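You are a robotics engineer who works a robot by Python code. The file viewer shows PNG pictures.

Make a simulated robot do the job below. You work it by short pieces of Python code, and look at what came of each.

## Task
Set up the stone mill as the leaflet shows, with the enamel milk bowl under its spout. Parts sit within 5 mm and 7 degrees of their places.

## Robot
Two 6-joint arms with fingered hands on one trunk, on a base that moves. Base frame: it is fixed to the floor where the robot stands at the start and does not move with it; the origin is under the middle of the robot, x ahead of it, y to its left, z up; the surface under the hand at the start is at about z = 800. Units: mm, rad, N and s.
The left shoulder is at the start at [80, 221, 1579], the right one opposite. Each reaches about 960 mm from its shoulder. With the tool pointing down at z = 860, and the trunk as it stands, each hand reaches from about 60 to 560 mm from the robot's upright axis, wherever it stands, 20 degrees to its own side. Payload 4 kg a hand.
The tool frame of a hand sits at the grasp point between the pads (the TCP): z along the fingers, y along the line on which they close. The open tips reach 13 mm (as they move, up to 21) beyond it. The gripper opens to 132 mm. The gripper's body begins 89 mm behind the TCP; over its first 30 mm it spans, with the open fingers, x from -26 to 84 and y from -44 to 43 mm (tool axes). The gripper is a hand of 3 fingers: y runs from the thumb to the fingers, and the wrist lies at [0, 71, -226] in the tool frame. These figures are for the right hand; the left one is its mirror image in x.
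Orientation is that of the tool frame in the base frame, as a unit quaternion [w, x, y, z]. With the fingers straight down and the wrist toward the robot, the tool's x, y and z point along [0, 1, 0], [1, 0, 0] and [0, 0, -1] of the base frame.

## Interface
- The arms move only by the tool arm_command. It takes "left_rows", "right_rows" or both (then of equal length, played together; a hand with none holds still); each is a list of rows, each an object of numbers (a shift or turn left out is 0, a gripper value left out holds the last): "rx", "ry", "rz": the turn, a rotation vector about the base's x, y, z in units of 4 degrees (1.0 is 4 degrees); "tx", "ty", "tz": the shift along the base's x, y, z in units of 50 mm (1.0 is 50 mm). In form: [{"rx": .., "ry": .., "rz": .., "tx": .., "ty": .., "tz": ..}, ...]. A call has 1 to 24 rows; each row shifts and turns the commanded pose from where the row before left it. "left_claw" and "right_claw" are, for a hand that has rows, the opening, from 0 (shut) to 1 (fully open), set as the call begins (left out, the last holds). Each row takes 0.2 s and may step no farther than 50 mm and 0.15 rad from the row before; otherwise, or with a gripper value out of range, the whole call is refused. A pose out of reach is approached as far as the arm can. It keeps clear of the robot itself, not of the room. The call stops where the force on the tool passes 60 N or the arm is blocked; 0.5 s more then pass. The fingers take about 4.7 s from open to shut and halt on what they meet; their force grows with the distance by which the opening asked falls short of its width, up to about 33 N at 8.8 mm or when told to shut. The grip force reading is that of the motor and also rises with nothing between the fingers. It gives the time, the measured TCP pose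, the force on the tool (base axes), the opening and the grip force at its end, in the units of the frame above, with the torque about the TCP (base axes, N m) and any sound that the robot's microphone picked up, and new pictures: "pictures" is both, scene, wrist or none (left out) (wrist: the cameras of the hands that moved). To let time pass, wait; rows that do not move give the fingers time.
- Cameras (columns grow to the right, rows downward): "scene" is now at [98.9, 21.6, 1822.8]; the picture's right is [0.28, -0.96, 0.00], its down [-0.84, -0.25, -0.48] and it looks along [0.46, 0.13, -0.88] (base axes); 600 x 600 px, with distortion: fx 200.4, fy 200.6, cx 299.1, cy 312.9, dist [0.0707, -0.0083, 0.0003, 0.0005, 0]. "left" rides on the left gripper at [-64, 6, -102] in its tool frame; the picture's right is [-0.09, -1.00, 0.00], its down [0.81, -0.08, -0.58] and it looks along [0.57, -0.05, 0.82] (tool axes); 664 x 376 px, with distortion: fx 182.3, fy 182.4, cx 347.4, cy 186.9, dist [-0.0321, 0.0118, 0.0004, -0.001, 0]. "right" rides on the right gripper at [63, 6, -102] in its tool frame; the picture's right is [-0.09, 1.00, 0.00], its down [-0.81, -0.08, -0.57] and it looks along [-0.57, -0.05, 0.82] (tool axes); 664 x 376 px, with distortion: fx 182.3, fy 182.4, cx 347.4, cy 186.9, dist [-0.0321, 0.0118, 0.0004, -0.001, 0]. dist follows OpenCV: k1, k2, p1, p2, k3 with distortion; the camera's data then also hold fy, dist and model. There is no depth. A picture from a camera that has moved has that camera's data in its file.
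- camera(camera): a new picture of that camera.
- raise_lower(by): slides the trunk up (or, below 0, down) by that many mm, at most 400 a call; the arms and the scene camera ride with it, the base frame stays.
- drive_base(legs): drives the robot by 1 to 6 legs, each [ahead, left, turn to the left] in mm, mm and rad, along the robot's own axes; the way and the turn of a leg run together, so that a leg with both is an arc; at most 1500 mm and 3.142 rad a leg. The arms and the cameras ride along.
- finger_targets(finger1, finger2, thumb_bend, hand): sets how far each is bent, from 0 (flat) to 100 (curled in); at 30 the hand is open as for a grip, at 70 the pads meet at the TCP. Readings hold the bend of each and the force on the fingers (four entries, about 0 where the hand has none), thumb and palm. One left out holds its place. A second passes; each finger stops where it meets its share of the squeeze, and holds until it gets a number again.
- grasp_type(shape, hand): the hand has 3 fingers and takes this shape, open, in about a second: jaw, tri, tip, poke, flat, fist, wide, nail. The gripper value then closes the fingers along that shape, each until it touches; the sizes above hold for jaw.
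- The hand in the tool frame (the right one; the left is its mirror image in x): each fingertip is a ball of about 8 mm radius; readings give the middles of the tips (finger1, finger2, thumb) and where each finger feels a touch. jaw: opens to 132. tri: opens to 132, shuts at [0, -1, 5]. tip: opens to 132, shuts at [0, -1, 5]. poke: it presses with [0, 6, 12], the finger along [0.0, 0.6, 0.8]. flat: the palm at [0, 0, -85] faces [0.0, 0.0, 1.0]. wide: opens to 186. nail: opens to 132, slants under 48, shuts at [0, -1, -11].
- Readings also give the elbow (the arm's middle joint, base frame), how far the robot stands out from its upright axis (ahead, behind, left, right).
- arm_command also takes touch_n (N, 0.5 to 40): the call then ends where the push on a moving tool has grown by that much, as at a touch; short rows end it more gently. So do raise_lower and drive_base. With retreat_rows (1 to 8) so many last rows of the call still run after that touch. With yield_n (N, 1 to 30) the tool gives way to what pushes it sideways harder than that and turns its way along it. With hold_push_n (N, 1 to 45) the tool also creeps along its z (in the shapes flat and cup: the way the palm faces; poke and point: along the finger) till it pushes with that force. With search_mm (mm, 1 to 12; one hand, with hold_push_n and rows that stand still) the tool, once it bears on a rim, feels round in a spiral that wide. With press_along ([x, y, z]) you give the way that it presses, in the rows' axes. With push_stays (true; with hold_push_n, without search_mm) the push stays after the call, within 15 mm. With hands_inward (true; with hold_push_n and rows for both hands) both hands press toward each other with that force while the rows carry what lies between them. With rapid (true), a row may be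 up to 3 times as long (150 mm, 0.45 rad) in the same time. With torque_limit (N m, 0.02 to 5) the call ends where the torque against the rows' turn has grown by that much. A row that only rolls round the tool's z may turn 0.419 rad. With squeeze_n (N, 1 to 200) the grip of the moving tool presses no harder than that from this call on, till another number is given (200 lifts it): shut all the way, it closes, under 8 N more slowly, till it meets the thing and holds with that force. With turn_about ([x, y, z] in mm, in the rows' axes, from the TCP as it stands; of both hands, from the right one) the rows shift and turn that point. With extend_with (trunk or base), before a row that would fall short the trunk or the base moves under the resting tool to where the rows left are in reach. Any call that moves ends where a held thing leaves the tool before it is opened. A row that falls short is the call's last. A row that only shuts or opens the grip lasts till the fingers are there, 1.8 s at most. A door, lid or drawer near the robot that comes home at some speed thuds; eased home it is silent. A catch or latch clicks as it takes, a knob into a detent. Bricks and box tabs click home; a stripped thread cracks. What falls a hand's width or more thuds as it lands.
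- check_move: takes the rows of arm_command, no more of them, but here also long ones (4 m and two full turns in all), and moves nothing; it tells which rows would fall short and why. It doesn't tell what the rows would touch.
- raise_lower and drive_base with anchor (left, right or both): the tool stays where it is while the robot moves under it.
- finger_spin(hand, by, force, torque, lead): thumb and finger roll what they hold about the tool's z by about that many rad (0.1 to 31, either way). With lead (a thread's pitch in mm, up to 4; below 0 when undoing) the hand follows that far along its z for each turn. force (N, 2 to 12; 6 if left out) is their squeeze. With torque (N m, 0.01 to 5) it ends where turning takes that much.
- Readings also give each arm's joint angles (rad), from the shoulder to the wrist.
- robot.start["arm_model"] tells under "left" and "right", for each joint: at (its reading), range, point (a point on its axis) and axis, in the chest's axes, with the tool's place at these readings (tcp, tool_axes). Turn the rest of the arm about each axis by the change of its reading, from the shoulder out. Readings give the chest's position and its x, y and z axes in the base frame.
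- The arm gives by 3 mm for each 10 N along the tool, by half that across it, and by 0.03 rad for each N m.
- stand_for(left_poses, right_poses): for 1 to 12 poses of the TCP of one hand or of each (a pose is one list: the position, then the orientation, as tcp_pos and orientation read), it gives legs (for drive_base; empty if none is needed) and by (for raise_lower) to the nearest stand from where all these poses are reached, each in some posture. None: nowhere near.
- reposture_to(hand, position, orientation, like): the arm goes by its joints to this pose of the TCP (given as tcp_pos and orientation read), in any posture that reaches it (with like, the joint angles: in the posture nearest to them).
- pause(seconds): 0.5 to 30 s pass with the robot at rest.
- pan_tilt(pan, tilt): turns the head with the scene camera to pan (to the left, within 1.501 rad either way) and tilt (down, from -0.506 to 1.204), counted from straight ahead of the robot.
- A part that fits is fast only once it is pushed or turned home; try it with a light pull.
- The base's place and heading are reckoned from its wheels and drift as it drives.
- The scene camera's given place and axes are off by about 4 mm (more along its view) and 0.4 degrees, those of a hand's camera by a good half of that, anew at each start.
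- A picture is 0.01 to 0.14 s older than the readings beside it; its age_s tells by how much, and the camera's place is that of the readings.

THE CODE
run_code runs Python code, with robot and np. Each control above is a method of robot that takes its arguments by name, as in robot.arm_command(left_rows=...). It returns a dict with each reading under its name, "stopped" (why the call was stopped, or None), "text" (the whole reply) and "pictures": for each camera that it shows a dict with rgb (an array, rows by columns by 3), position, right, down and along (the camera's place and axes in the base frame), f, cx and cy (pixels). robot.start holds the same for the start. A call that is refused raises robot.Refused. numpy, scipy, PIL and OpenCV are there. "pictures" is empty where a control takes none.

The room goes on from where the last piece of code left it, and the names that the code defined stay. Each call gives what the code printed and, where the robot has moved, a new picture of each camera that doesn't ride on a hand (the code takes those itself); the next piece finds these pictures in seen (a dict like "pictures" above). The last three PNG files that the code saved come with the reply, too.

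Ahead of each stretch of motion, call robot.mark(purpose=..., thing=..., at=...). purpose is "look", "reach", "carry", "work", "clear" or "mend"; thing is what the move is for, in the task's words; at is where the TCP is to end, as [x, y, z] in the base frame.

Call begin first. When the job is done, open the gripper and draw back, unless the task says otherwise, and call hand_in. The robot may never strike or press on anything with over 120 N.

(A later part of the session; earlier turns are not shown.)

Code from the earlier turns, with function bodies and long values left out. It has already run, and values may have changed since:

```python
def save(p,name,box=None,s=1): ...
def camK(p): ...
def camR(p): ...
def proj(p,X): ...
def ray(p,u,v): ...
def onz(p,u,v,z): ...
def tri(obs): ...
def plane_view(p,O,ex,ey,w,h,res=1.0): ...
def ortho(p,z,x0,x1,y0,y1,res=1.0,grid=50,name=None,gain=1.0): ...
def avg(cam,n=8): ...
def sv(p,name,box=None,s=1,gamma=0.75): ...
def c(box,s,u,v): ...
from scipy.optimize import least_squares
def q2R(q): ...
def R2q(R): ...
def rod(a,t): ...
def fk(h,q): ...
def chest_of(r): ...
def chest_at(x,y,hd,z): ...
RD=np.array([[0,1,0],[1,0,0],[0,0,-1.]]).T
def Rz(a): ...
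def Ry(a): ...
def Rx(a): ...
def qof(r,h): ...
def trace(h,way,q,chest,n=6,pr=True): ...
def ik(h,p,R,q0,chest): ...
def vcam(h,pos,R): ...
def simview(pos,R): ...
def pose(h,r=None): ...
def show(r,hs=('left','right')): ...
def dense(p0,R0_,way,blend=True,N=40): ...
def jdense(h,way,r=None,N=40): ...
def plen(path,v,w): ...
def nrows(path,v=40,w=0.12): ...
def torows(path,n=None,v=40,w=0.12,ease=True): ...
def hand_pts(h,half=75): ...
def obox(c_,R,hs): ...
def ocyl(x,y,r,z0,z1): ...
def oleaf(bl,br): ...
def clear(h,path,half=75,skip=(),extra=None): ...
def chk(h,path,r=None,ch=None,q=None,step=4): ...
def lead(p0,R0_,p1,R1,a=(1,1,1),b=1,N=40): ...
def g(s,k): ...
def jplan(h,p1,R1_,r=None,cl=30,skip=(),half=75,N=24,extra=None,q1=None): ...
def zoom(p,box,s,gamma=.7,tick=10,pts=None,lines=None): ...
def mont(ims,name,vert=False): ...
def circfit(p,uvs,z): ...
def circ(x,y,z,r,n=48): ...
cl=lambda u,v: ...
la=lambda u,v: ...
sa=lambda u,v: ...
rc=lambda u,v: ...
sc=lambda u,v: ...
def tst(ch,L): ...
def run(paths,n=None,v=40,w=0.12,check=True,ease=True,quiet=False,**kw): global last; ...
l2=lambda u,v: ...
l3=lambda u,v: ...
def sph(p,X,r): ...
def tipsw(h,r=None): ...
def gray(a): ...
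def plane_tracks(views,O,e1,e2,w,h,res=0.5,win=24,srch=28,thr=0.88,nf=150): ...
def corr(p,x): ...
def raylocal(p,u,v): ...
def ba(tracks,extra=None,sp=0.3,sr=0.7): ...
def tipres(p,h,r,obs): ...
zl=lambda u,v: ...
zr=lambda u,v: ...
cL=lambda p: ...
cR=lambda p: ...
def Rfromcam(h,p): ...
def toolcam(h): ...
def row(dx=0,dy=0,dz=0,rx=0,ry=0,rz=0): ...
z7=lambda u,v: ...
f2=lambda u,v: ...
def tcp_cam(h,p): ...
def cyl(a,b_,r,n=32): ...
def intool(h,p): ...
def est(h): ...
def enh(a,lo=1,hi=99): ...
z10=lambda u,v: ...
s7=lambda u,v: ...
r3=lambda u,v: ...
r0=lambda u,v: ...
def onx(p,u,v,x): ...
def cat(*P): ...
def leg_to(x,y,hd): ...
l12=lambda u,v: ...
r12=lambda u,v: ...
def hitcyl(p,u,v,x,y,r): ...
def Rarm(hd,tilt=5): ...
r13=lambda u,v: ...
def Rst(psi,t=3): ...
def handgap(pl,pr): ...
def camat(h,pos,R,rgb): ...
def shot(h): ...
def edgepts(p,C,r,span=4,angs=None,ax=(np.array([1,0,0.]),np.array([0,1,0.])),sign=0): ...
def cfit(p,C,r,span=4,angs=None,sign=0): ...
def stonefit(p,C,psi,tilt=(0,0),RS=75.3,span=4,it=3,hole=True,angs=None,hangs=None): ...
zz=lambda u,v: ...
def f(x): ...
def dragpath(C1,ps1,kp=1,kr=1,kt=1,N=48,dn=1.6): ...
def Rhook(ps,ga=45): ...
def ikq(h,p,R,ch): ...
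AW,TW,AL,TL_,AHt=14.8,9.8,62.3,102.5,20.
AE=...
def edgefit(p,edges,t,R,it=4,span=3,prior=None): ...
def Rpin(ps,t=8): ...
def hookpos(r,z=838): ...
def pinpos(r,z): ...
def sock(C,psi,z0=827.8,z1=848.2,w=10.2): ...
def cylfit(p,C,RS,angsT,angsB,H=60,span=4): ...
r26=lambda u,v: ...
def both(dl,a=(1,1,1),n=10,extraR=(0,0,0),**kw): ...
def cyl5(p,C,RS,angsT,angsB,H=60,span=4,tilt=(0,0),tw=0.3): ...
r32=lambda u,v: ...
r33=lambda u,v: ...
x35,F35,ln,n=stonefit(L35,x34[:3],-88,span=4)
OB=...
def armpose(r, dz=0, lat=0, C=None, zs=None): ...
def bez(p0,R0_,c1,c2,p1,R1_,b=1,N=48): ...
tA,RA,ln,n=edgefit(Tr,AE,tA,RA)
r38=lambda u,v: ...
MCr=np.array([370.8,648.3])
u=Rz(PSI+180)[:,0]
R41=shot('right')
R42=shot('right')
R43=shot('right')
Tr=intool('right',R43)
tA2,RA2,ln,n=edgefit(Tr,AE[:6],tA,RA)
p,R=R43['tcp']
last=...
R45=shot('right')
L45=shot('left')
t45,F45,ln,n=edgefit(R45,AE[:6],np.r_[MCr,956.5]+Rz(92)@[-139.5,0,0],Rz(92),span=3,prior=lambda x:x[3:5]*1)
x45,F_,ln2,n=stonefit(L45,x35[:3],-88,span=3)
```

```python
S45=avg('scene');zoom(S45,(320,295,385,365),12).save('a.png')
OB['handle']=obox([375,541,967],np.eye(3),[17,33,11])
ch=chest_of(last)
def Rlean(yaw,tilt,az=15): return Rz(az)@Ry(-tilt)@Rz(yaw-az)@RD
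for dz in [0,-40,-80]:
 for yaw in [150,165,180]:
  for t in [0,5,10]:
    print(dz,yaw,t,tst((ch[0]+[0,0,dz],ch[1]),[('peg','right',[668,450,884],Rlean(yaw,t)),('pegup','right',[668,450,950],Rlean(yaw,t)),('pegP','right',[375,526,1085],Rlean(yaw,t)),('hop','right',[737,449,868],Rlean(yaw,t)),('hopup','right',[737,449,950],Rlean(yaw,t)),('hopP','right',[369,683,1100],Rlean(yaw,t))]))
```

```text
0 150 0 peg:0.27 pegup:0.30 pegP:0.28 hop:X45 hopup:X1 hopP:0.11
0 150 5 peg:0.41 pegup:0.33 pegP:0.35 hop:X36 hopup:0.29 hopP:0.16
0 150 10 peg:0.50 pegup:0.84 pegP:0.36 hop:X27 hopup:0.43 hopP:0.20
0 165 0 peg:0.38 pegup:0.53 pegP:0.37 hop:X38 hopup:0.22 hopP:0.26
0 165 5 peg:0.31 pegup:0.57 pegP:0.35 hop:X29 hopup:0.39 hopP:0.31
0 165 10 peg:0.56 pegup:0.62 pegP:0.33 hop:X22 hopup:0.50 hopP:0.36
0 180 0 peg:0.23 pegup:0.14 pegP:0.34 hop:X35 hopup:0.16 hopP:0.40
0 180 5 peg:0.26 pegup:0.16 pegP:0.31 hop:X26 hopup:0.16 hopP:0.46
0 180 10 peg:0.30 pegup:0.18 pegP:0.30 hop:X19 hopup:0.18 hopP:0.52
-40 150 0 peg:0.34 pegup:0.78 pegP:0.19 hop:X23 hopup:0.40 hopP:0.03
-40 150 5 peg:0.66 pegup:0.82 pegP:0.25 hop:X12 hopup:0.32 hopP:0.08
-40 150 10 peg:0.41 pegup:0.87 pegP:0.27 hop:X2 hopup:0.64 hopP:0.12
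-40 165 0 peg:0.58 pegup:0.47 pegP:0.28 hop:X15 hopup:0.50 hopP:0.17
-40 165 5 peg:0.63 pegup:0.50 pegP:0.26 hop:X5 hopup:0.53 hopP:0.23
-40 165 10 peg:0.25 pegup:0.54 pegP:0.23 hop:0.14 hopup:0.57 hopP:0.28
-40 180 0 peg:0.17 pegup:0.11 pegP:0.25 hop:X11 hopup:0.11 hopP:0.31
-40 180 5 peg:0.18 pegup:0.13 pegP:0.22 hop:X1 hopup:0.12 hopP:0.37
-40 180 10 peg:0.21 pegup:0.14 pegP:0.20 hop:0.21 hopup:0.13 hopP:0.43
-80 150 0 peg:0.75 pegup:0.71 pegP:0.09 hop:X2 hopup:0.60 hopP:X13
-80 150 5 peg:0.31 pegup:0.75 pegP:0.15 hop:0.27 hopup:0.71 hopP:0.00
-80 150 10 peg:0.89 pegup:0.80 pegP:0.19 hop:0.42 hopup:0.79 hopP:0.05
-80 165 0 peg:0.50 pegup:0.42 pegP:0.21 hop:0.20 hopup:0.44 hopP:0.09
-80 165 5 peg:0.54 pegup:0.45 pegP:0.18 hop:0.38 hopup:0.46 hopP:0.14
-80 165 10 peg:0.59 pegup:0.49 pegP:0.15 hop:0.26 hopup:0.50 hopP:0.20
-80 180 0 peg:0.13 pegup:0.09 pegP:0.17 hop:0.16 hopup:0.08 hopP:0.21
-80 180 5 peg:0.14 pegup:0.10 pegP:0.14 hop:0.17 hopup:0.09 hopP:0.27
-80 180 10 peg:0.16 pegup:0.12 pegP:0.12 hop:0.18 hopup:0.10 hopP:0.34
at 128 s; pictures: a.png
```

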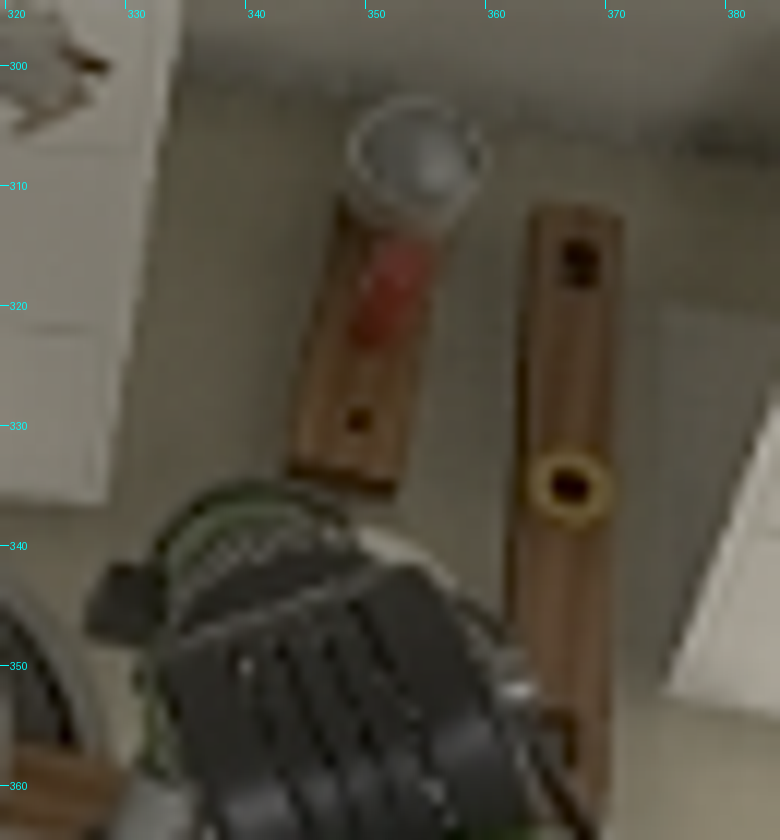

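```python
Rpg=Rz(160)@RD
pr=lead(*est('right'),[668,450,932],Rpg,(1,.8,2.2),1)
E,Mg,Q=chk('right',pr);print(E.max(),Mg.min(),clear('right',pr,half=30))
robot.mark(purpose='reach',thing='red handle peg',at=[668,450,885])
run({'right':pr},right_claw=0.29)
R46=shot('right');sv(R46,'r.png',None,2)
mont([zoom(R46,(240,80,400,210),7,lines=[circ(668,450.5,893,11),circ(668,450.5,823,11),circ(737,449,872.5,28)])],'a.png')
```

```text
0.0 0.41 {'leafT': (65, 's1.00', 'pt7'), 'stone': (33, 's0.00', 'pt1'), 'peg': (30, 's1.00', 'pt2'), 'hopper': (47, 's1.00', 'pt2'), 'handle': (27, 's0.15', 'pt0')}
t 130.6 stopped: None | base [26.7, 575.2, -0.02] chest [28.5, 574.1, 1583.3] | sound []
  right [668.  450.1 932.3] z [ 0.    -0.007 -1.   ] y [-0.939  0.343 -0.003] F [-0.2, 0.1, 0.1] T [-0.02, -0.03, 0.02] w 39.0 gf 0.1 ff [0.0, 0.0, 0.0, 0.0, 0.0, 0.0] tips [[11.7, 26.7, 4.5], [-12.7, 26.6, 5.3], [0.4, -28.6, 4.0]] q [-0.267  0.41   0.99  -0.501 -0.855 -2.325]
  extra {"right joints allow a turn about the tool's z of": [1.047, -0.349], 'stops so far': 1}
at 131 s; pictures: scene, r.png, a.png
```

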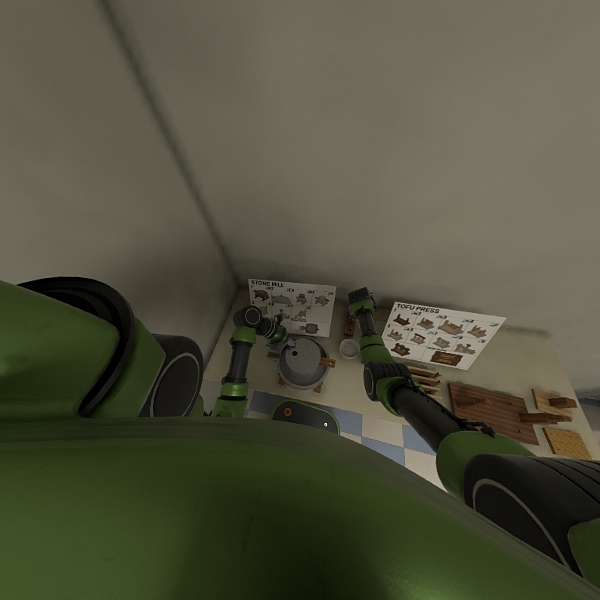

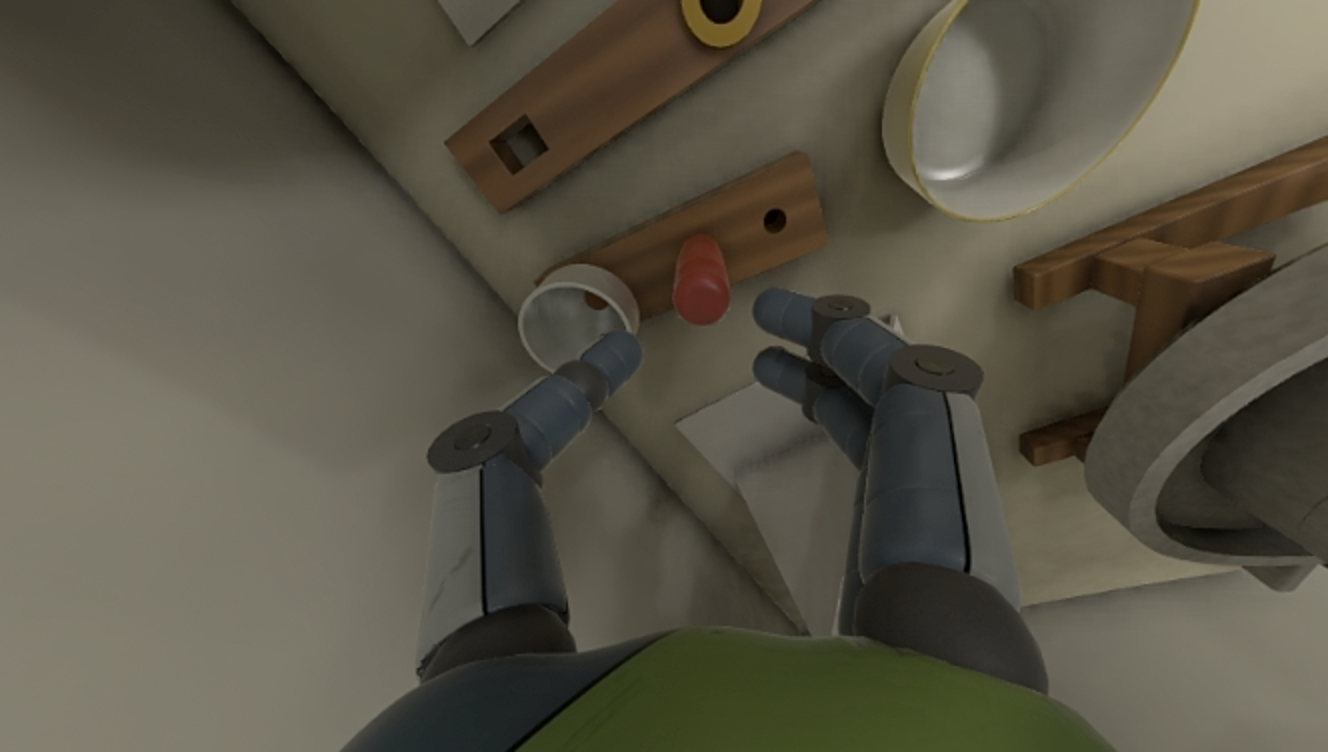

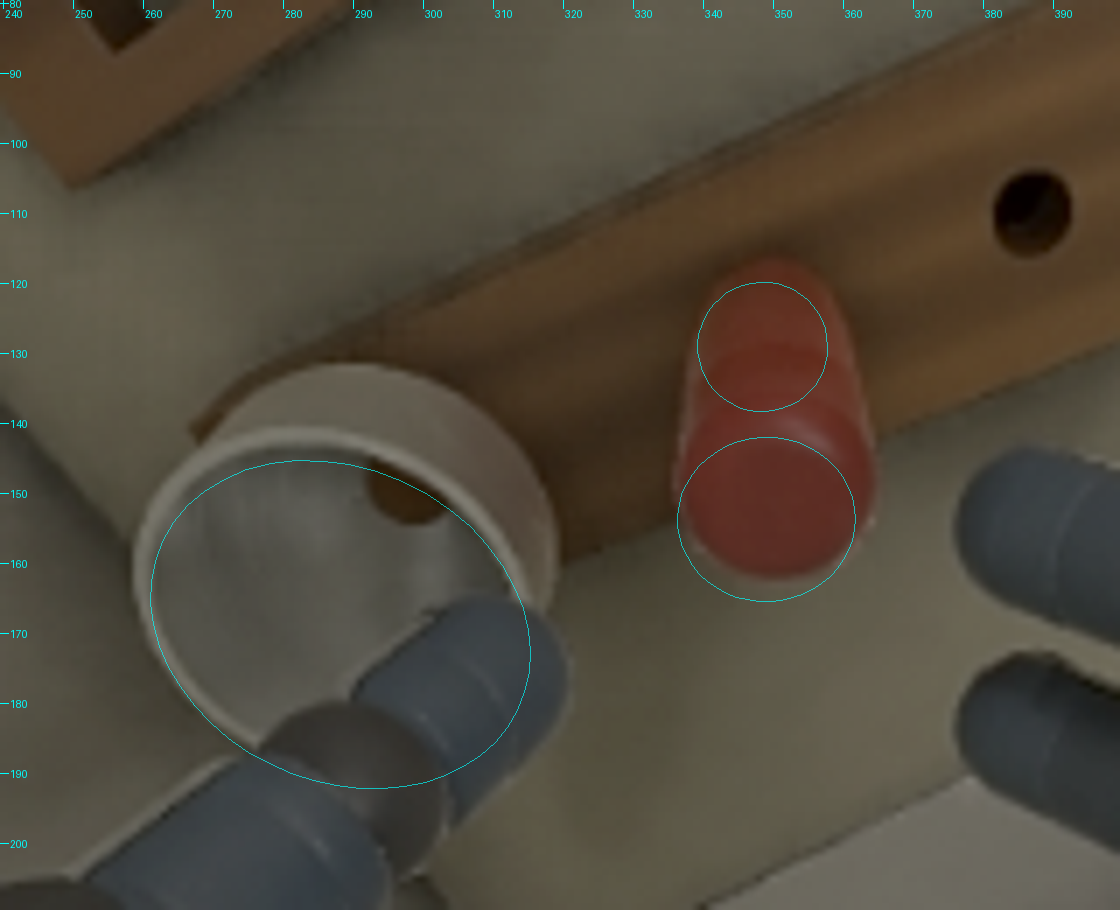

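```python
r46=lambda u,v:c((240,80),7,u,v)
print('pin hole',onz(R46,*r46(1033,213),822))
print('top',circfit(R46,[r46(*x) for x in [(673,480),(877,480),(775,578),(700,545),(850,545)]],889))
print('base',circfit(R46,[r46(*x) for x in [(699,325),(845,325),(772,257),(722,279),(823,279)]],823))
hp=cfit(R46,[737,446,872],29.5,3,np.r_[-160:60:4],sign=-1);print('hopper',hp)
PG=np.array([665.8,447.2])
mont([zoom(R46,(240,80,400,210),7,lines=[circ(*PG,892,10),circ(*PG,888,12.7),circ(*PG,824,12.5),circ(*hp[0][:2],872,hp[0][2]),circ(*hp[0][:2],848,hp[0][2])])],'a.png')
```

```text
pin hole [619.431 449.294 822.   ]
top (array([665.644, 448.097,  12.705]), np.float64(0.13712518734398493))
base (array([665.492, 448.831,  12.288]), np.float64(0.1335750700261613))
hopper (array([735.896, 445.705,  29.372]), 47, 45)
at 131 s; pictures: a.png
```

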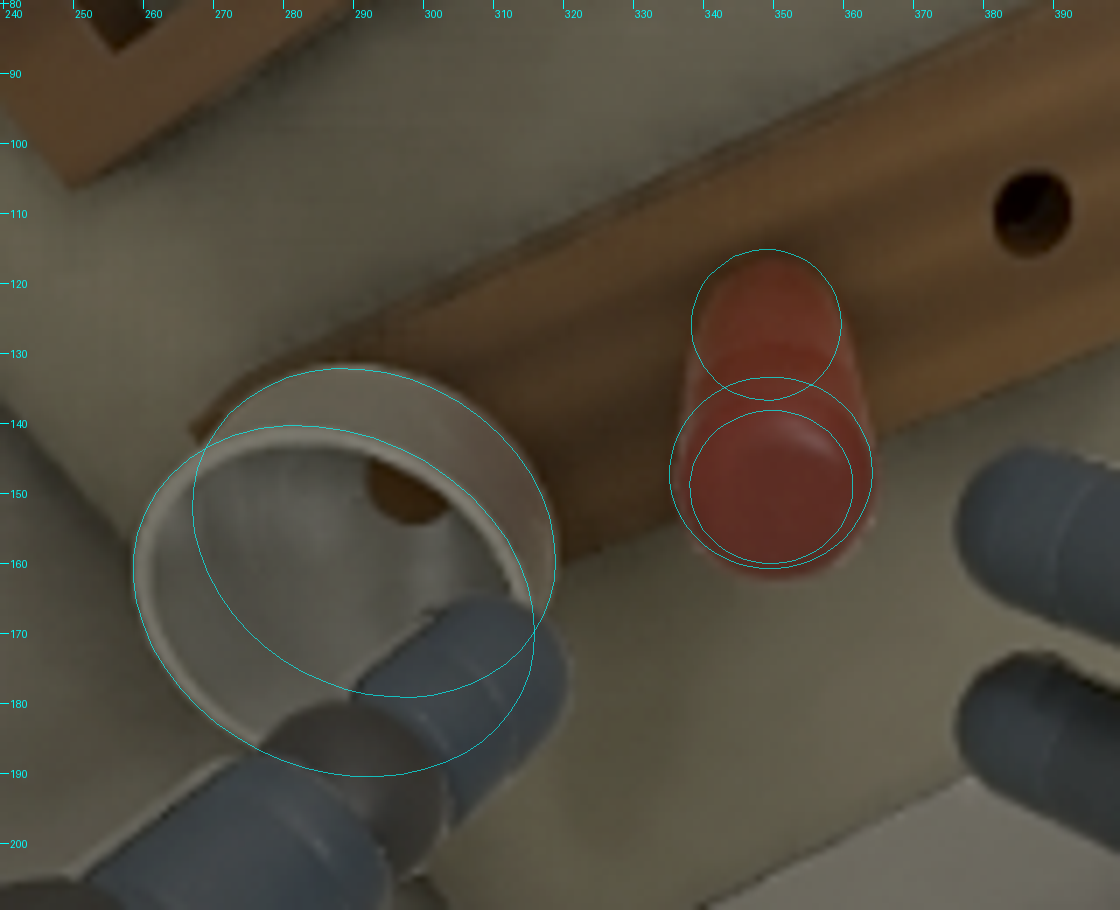

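```python
PG=np.array([665.6,448.4]);OB['hopper']=ocyl(735.9,446.5,29.5,800,873)
run({'right':lead(*R46['tcp'],[667.1,447.9,884.5],Rpg,(.6,.6,1),.6)},v=16,right_claw=0.26)
R47=shot('right');mont([zoom(R47,(280,110,410,215),8,lines=[circ(*PG,892,10),circ(*PG,889,12.5),circ(*PG,824,12.3)])],'a.png');print(R47['tcp'][0])
```

```text
t 132.1 stopped: None | base [26.7, 575.2, -0.02] chest [28.8, 574.1, 1583.3] | sound []
  right [666.8 448.  884.8] z [-0.008  0.004 -1.   ] y [-0.94   0.341  0.009] F [0.1, 0.8, 0.1] T [0.0, -0.03, 0.02] w 34.7 gf 0.1 ff [0.0, 0.1, 0.0, 0.1, 0.0, 0.0] tips [[11.8, 24.2, 5.3], [-12.5, 24.5, 5.4], [0.1, -26.4, 3.3]] q [-0.26   0.485  0.719 -0.586 -0.686 -2.196]
  extra {"right joints allow a turn about the tool's z of": [0.524, -0.349], 'stops so far': 1}
[666.922 448.371 884.344]
at 132 s; pictures: scene, a.png
```

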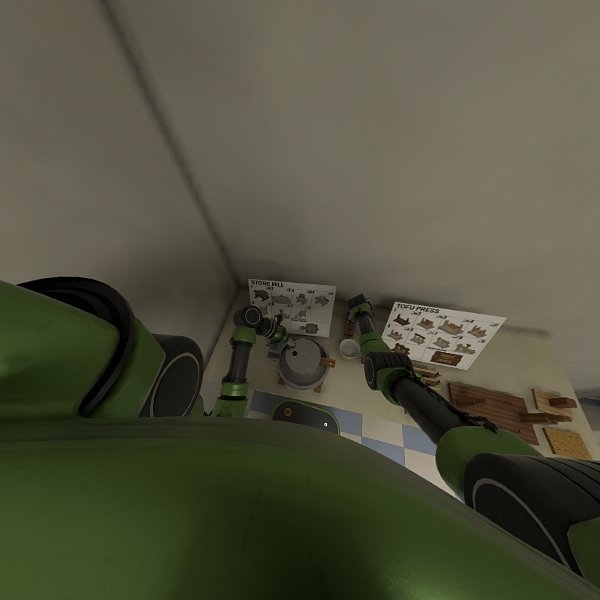

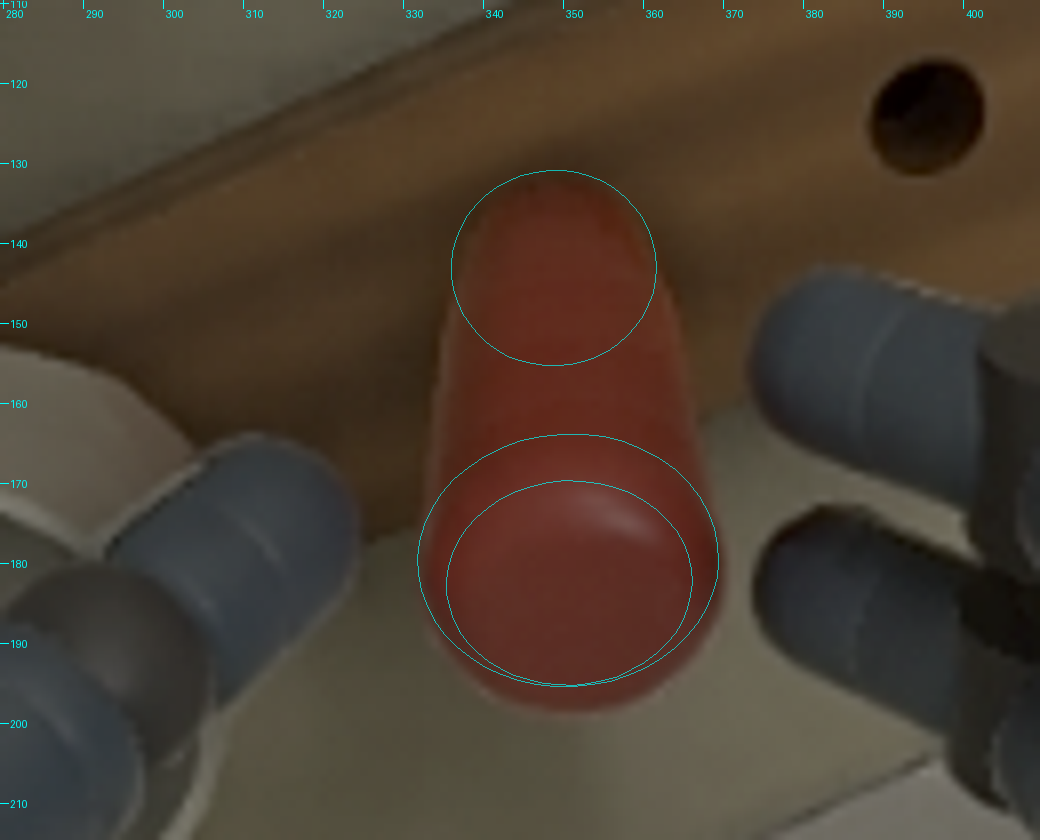

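```python
last=robot.arm_command(right_rows=[row(-.2,.7,0)]+[row()]*4,right_claw=0,squeeze_n=14);show(last,['right'])
R48=shot('right')
if min(last['right_finger forces'][0],last['right_finger forces'][1],last['right_finger forces'][4])>3:
    robot.mark(purpose='carry',thing='red handle peg',at=[377,526,1040])
    last=robot.arm_command(right_rows=[row(0,0,d) for d in [3,6,8,10,12,11]]);show(last,['right'])
R49=shot('right');L49=shot('left');mont([zoom(R48,(305,105,395,215),7),zoom(R49,(305,105,395,215),7)],'a.png')
```

```text
t 134.4 stopped: None | base [26.7, 575.2, -0.02] chest [28.8, 574.1, 1583.3] | sound []
  right [667.1 448.2 884.1] z [-0.008  0.004 -1.   ] y [-0.94   0.341  0.009] F [-1.1, 0.0, 0.3] T [-0.01, 0.03, 0.0] w 15.7 gf 9.4 ff [7.1, 4.0, 0.1, 0.1, 10.1, 0.0] tips [[12.5, 15.4, 6.1], [-12.0, 13.1, 4.6], [-0.1, -18.3, 4.0]] q [-0.262  0.487  0.717 -0.588 -0.686 -2.194]
  extra {'left_mean force': [-0.04, 0.2, 0.17], 'right_mean force': [-0.32, -0.35, 0.16], 'right_touch': [[8.9, 11.2, 5.6], [-6.9, 8.4, 4.9], [1.3, -11.8, 3.9]], "right joints allow a turn about the tool's z of": [0.524, -0.349], 'stops so far': 1}
t 136.0 stopped: None | base [26.7, 575.2, -0.02] chest [28.6, 574.1, 1583.3] | sound []
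  right [665.8 448.6 934.4] z [-0.006  0.001 -1.   ] y [-0.94   0.341  0.006] F [-0.2, 0.0, 0.0] T [0.0, 0.01, 0.02] w 15.7 gf 9.9 ff [6.8, 4.0, 0.1, 0.0, 10.4, 0.1] tips [[12.5, 15.4, 6.1], [-12.0, 13.1, 4.6], [-0.1, -18.3, 4.0]] q [-0.262  0.405  1.005 -0.482 -0.864 -2.342]
  extra {'right_touch': [[8.8, 10.7, 6.0], [-6.8, 9.5, 5.3], [1.8, -11.0, 3.7]], "right joints allow a turn about the tool's z of": [1.047, -0.349], 'stops so far': 1}
at 136 s; pictures: scene, a.png
```

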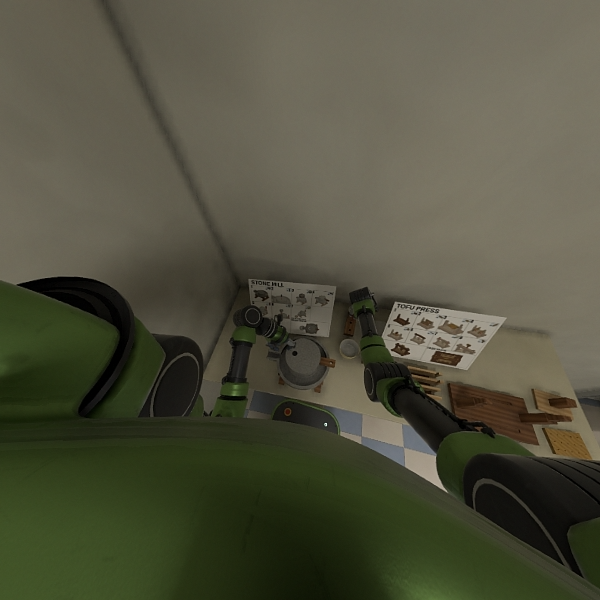

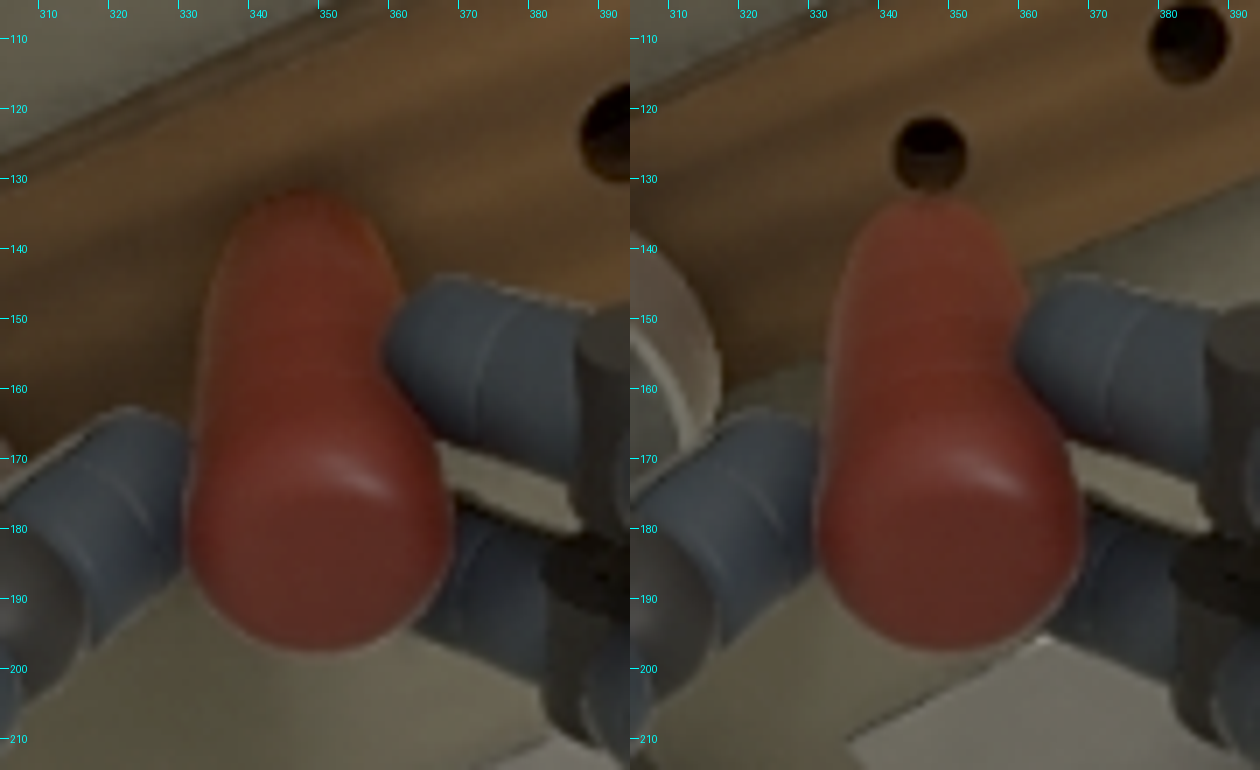

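```python
p48,R48_=R48['tcp'];hh=cfit(R49,[*PG,822],6.5,2.5,sign=1)[0];print('holder hole',hh)
tipG=R48_.T@(np.r_[hh[:2],802.5]-p48)+[-1.6,0,0];print(tipG)
HH=np.array([375.6,525.9,976.6])
p1=HH+[0,0,13]-Rpg@tipG
pr=lead(*R49['tcp'],p1,Rpg,(1.2,1.5,.55),1)
print(p1,chk('right',pr)[1].min(),clear('right',pr,half=17,skip=['peg'],extra=[(tipG-[0,0,6],6)]))
run({'right':pr},v=34)
R50=shot('right');L50=shot('left');p,R=R50['tcp']
def pegl(tip,top):
    d=(top-tip)/np.linalg.norm(top-tip);return cyl(tip,tip+d*19,6)+cyl(tip+d*22,tip+d*88,12.4)
ln=pegl(p+R@tipG,p+R@[0,0.7,-9])+[circ(*HH,6.4)]
mont([zoom(R50,(310,105,390,205),7,lines=ln),zoom(L50,(490,115,610,215),6.5,lines=ln)],'a.png');zoom(L50,(495,120,595,200),12).save('b.png')
```

```text
holder hole [666.059 447.877   6.452]
[-0.839  0.171 82.151]
[ 375.473  525.053 1071.751] 0.41 {'leafT': (64, 's0.00', 'pt7'), 'millbase': (70, 's0.95', 'pt10'), 'stone': (40, 's1.00', 'pt10'), 'table': (52, 's0.00', 'pt10'), 'hopper': (34, 's0.00', 'pt10'), 'handle': (11, 's0.95', 'pt10')}
t 138.8 stopped: None | base [26.7, 575.2, -0.02] chest [25.9, 573.7, 1582.9] | sound []
  right [ 376.7  525.  1072.9] z [ 0.     0.003 -1.   ] y [-0.939  0.343  0.   ] F [-0.7, 0.5, -0.6] T [-0.02, 0.02, -0.01] w 15.6 gf 9.3 ff [7.8, 3.9, 0.1, 0.1, 10.4, 0.1] tips [[11.7, 15.0, 6.0], [-12.0, 13.1, 4.6], [-0.1, -18.3, 4.0]] q [-0.782 -0.22   2.162 -0.613 -1.58  -2.157]
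  extra {'right_touch': [[8.1, 11.3, 5.7], [-6.9, 8.4, 5.4], [1.4, -12.3, 3.9]], "right joints allow a turn about the tool's z of": [0.698, -0.698], 'stops so far': 1}
at 139 s; pictures: scene, a.png, b.png
```

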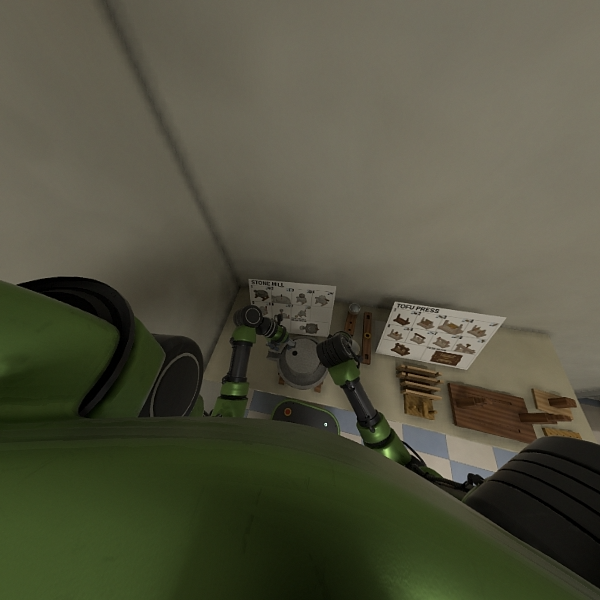

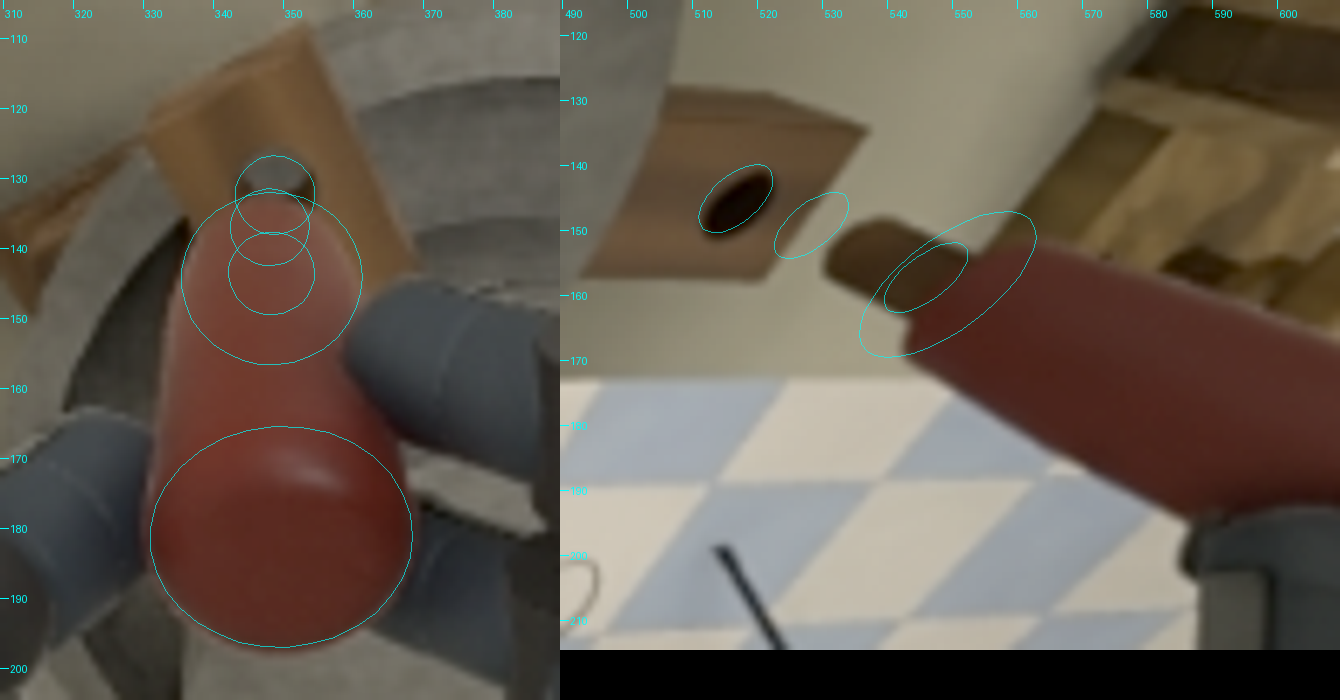

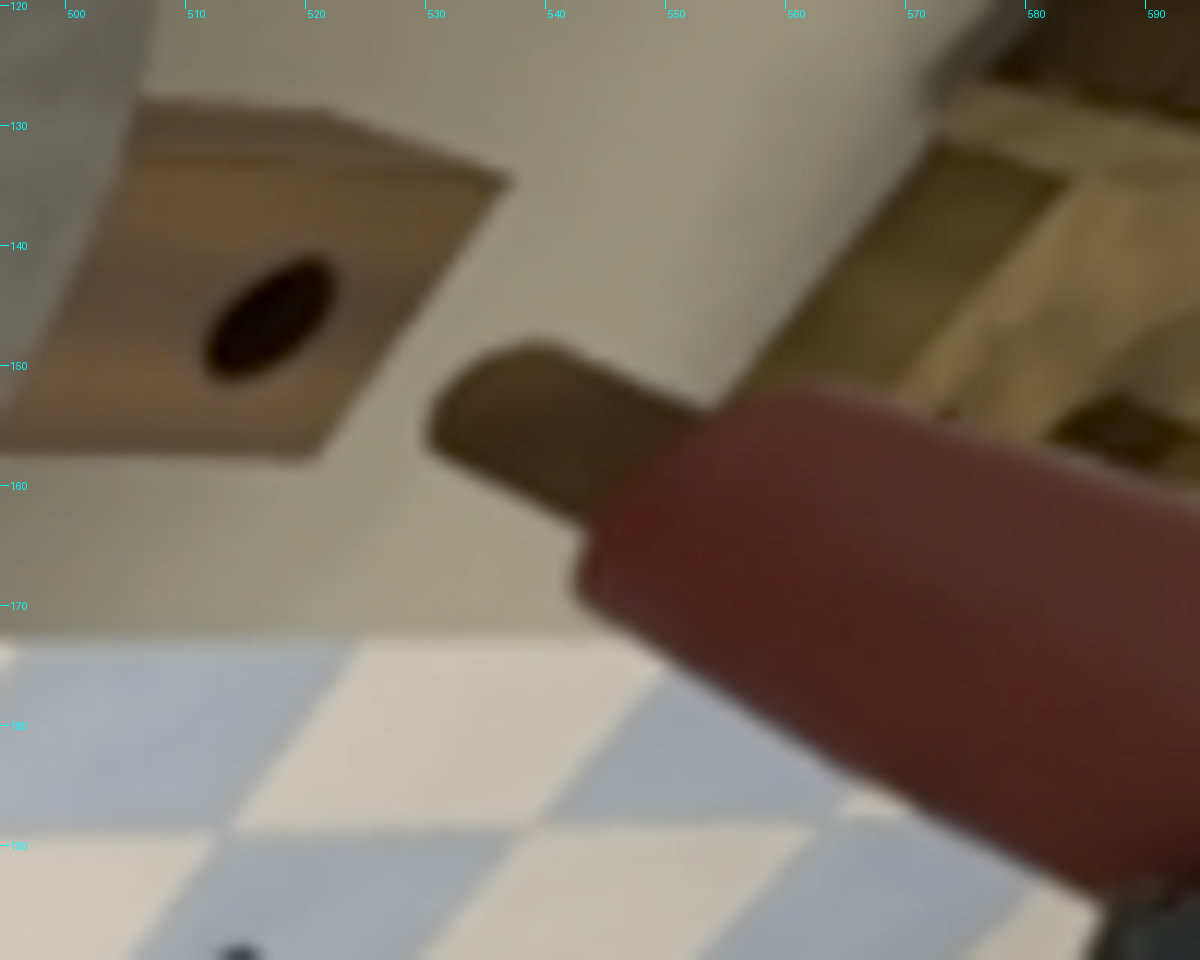

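```python
hR=cfit(R50,HH,6.4,2,np.r_[-175:-45:5])[0];print('hole R',hR)
th,Fh,_,n=edgefit(R50,[AE[0],((0,-AW,AHt),(18,-AW,AHt)),((0,AW,AHt),(42,AW,AHt))],t45,F45,span=2.5,prior=lambda x:np.r_[x[3:5]*20,(x[2]-t45[2])*20]);print('hole by edges',th+Fh@[17.0,0,20],n)
lb=lambda u,v:c((495,120),12,u,v)
hL=onz(L50,*lb(270,319),976.6);print('hole L',hL)
L50b=dict(L50);L50b['position']=L50['position']+(th+Fh@[17,0,20]-hL)
ra=lambda u,v:c((305,105),7,u-630,v)
silR=[ra(*x) for x in [(930,196),(880,207),(980,207),(848,250),(1010,250)]]
silL=[lb(*x) for x in [(573,580),(590,520),(640,462),(720,410),(800,385),(580,603)]]
for z in [1010,1014,1018,1022]:
    o=[]
    for p_,sil in [(R50,silR),(L50b,silL)]:
        X=np.array([onz(p_,*uv,z) for uv in sil])[:,:2];s=least_squares(lambda a:np.linalg.norm(X-a,axis=1)-12.2,[376,526]);o+=[s.x,np.abs(s.fun).max().round(1)]
    print(z,o)
for z in [994,997,1000]:
    X=np.array([onz(L50b,*lb(*x),z) for x in [(425,430),(445,385),(490,352),(540,340),(435,452)]])[:,:2];s=least_squares(lambda a:np.linalg.norm(X-a,axis=1)-5.8,[376,526]);print('tip',z,s.x)
print('axis by model',p+R@tipG,p+R@[0,0.7,-9])
```

```text
hole R [374.944 524.875   6.327]
hole by edges [375.12  525.086 976.619] (28, 0.33, array([ 0.   , -0.   , -0.329]))
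hole L [374.622 524.451 976.6  ]
1010 [array([377.683, 525.835]), np.float64(0.3), array([374.797, 530.593]), np.float64(6.3)]
1014 [array([377.169, 524.697]), np.float64(0.4), array([374.942, 518.733]), np.float64(0.9)]
1018 [array([376.656, 523.559]), np.float64(0.5), array([376.563, 525.467]), np.float64(1.1)]
1022 [array([376.142, 522.421]), np.float64(0.6), array([378.183, 532.205]), np.float64(1.2)]
tip 994 [375.416 519.429]
tip 997 [376.476 523.963]
tip 1000 [377.536 528.493]
axis by model [376.638 525.84  990.303] [ 375.832  524.946 1081.451]
at 139 s; pictures: none, as the robot has not moved
```

```python
rows=[row(-.8,.3,-4.5),row(-.7,.2,-4.9),row(0,0,-4.9),row(0,0,-3.5)]+[row(0,0,-2)]*3+[row(0,0,-4)]*3+[row(0,0,-2)]*3
last=robot.arm_command(right_rows=rows,touch_n=3.5);show(last,['right'])
R51=shot('right');L51=shot('left');print(R51['tcp'][0])
mont([zoom(R51,(310,105,390,205),6),zoom(L51,(490,115,600,205),7.5)],'a.png')
```

```text
t 142.2 stopped: stopped in row 13 (right hand): the force on the tool changed by as much as was asked; the commanded pose now lies on the row's line, as far along as the tool got | base [26.7, 575.2, -0.02] chest [26.1, 573.8, 1582.9] | sound []
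  right [ 374.5  526.3 1033.3] z [-0.004  0.002 -1.   ] y [-0.941  0.339  0.004] F [-0.6, -0.3, 2.5] T [0.01, -0.02, -0.01] w 15.7 gf 13.1 ff [8.7, 5.0, 0.0, 0.0, 12.7, 0.0] tips [[11.7, 15.7, 5.1], [-12.0, 13.1, 4.6], [-0.1, -18.3, 4.0]] q [-0.785 -0.243  2.068 -0.613 -1.487 -2.086]
  extra {'right_touch': [[7.8, 10.6, 4.9], [-7.8, 8.1, 4.9], [0.9, -11.8, 4.8]], "right joints allow a turn about the tool's z of": [0.698, -0.698], 'stops so far': 1, 'stopped in row 13 (right hand)': "the force on the tool changed by as much as was asked; the commanded pose now lies on the row's line, as far along as the tool got"}
[ 374.715  526.073 1033.285]
at 142 s; pictures: scene, a.png
```

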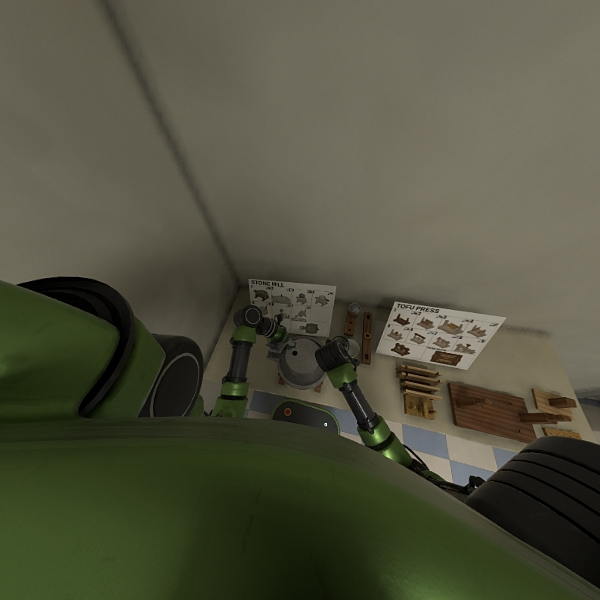

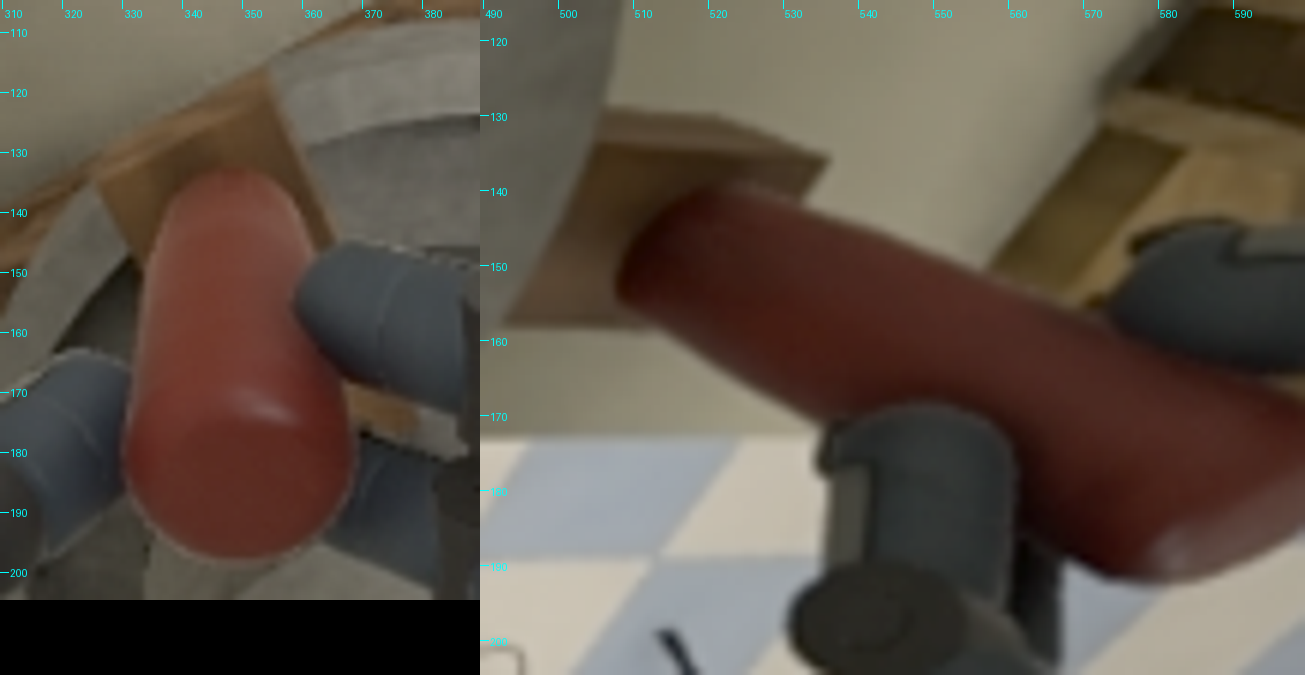

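```python
OB['peg']=ocyl(375,525.5,12.5,976,1044)
ch=chest_of(last);ch2=(ch[0]+[0,0,-90],ch[1])
def Rbowl(yaw,t=15): return Rz(yaw)@Rx(t)@RD
print('bowl tool z',Rbowl(183)[:,2])
print(tst(ch2,[('hop','right',[736,447,868],168),('hopup','right',[736,447,940],168),('hopP','right',[369,683,1090],180),('hopP2','right',[369,683,1040],180)]))
for yaw in [100,115,130]: print(yaw,tst(ch2,[('pick','left',[503,424,845],Rbowl(yaw)),('up','left',[503,424,1000],Rbowl(yaw)),('mid','left',[525,650,1000],Rbowl(yaw+20))]))
for yaw in [165,175,183]: print(yaw,tst(ch2,[('hi','left',[400,890,990],Rbowl(yaw)),('pre','left',[370,890,853],Rbowl(yaw)),('place','left',[361,824,845],Rbowl(yaw))]))
p,R=R51['tcp'];Rhp=Rz(168)@RD
pr=lead(p+[0,0,36],R,[736,447,1012],Rhp,(1,1,2.5),1)
pl=lead(*pose('left'),[410,870,1135],Rz(140)@RD,(1,1,1.3),.7)
for h,pp in [('left',pl),('right',pr)]:
    E,Mg,Q=chk(h,pp);print(h,E.max(),Mg.min(),Q[-1],clear(h,pp,half=40),nrows(pp))
```

```text
bowl tool z [ 0.014 -0.258 -0.966]
hop:0.33 hopup:0.37 hopP:0.21 hopP2:0.33
100 pick:0.59 up:0.53 mid:0.38
115 pick:0.57 up:0.29 mid:0.34
130 pick:0.25 up:0.03 mid:0.10
165 hi:0.40 pre:0.68 place:0.70
175 hi:0.38 pre:0.69 place:0.54
183 hi:0.26 pre:0.57 place:0.39
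left 0.0 0.18 [ 0.489 -0.181  2.321  0.647 -1.771  2.234] {'stone': (40, 's0.00', 'pt2')} 9
right 0.0 0.39 [-0.218  0.595  0.918 -0.333 -0.886 -2.61 ] {'stone': (65, 's0.03', 'pt1'), 'peg': (11, 's0.12', 'pt0')} 11
at 142 s; pictures: none, as the robot has not moved
```

```python
pr=lead(p+[0,0,42],R,[736,447,1005],Rhp,(1,1,2.5),1)
rr=[row(),row(0,0,2),row(0,0,16),row(0,0,24)]+torows(pr,11);lr=torows(pl,15)
assert robot.check_move(left_rows=lr,right_rows=rr)['text'].startswith('every')
robot.mark(purpose='reach',thing='hopper',at=[736,447,868])
last=robot.arm_command(left_rows=lr,right_rows=rr,right_claw=0.58);show(last)
if last['stopped'] is None:
    last=robot.raise_lower(by=-90);show(last)
R52=shot('right');L52=shot('left');sv(L52,'l.png',None,2)
hp=cfit(R52,[736,446,872],29.4,3,np.r_[-180:180:5],sign=-1);print('hopper',hp)
mont([zoom(R52,(260,90,440,210),7,lines=[circ(*hp[0][:2],872,hp[0][2]),circ(*hp[0][:2],847,hp[0][2])])],'a.png')
```

```text
t 145.7 stopped: None | base [26.7, 575.2, -0.02] chest [28.0, 574.3, 1582.5] | sound []
  left [ 408.6  869.  1135.3] z [ 0.003 -0.003 -1.   ] y [-0.764  0.645 -0.004] F [-0.5, 0.5, 0.6] T [-0.01, -0.03, -0.01] w 32.0 gf 0.1 ff [0.0, 0.0, 0.0, 0.0, 0.0, 0.0] tips [[-11.8, 22.8, 4.9], [11.5, 24.7, 4.9], [0.1, -24.6, 3.6]] q [ 0.489 -0.199  2.342  0.651 -1.772  2.232]
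  right [ 735.1  447.2 1002.4] z [-0.002 -0.001 -1.   ] y [-0.979  0.204  0.001] F [-0.1, -0.4, 0.0] T [0.04, 0.0, 0.02] w 75.8 gf 0.1 ff [0.1, 0.0, 0.1, 0.1, 0.0, 0.1] tips [[12.0, 46.2, 4.6], [-10.9, 44.5, 5.0], [0.2, -47.7, 4.2]] q [-0.215  0.574  0.939 -0.326 -0.88  -2.618]
  extra {"left joints allow a turn about the tool's z of": [0.349, -0.698], "right joints allow a turn about the tool's z of": [0.873, -0.175], 'stops so far': 1}
t 147.2 stopped: None | base [26.7, 575.2, -0.02] chest [29.5, 575.5, 1492.2] | sound []
  left [ 411.2  868.2 1047.1] z [ 0.003 -0.003 -1.   ] y [-0.764  0.645 -0.004] F [0.2, -0.2, -0.3] T [-0.02, 0.02, 0.01] w 32.0 gf 0.2 ff [0.1, 0.0, 0.0, 0.0, 0.1, 0.0] tips [[-11.8, 22.8, 4.9], [11.5, 24.7, 4.9], [0.1, -24.6, 3.6]] q [ 0.487 -0.194  2.344  0.651 -1.775  2.236]
  right [736.5 448.1 914.6] z [ 0.001 -0.002 -1.   ] y [-0.979  0.204 -0.002] F [0.0, -0.1, 0.0] T [-0.02, 0.01, -0.02] w 75.8 gf 0.0 ff [0.0, 0.0, 0.0, 0.1, 0.0, 0.1] tips [[12.0, 46.2, 4.6], [-10.9, 44.5, 5.0], [0.2, -47.7, 4.2]] q [-0.215  0.572  0.942 -0.326 -0.88  -2.62 ]
  extra {'stops so far': 1}
hopper (array([735.63 , 446.987,  29.499]), 69, 61)
at 147 s; pictures: scene, l.png, a.png
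```

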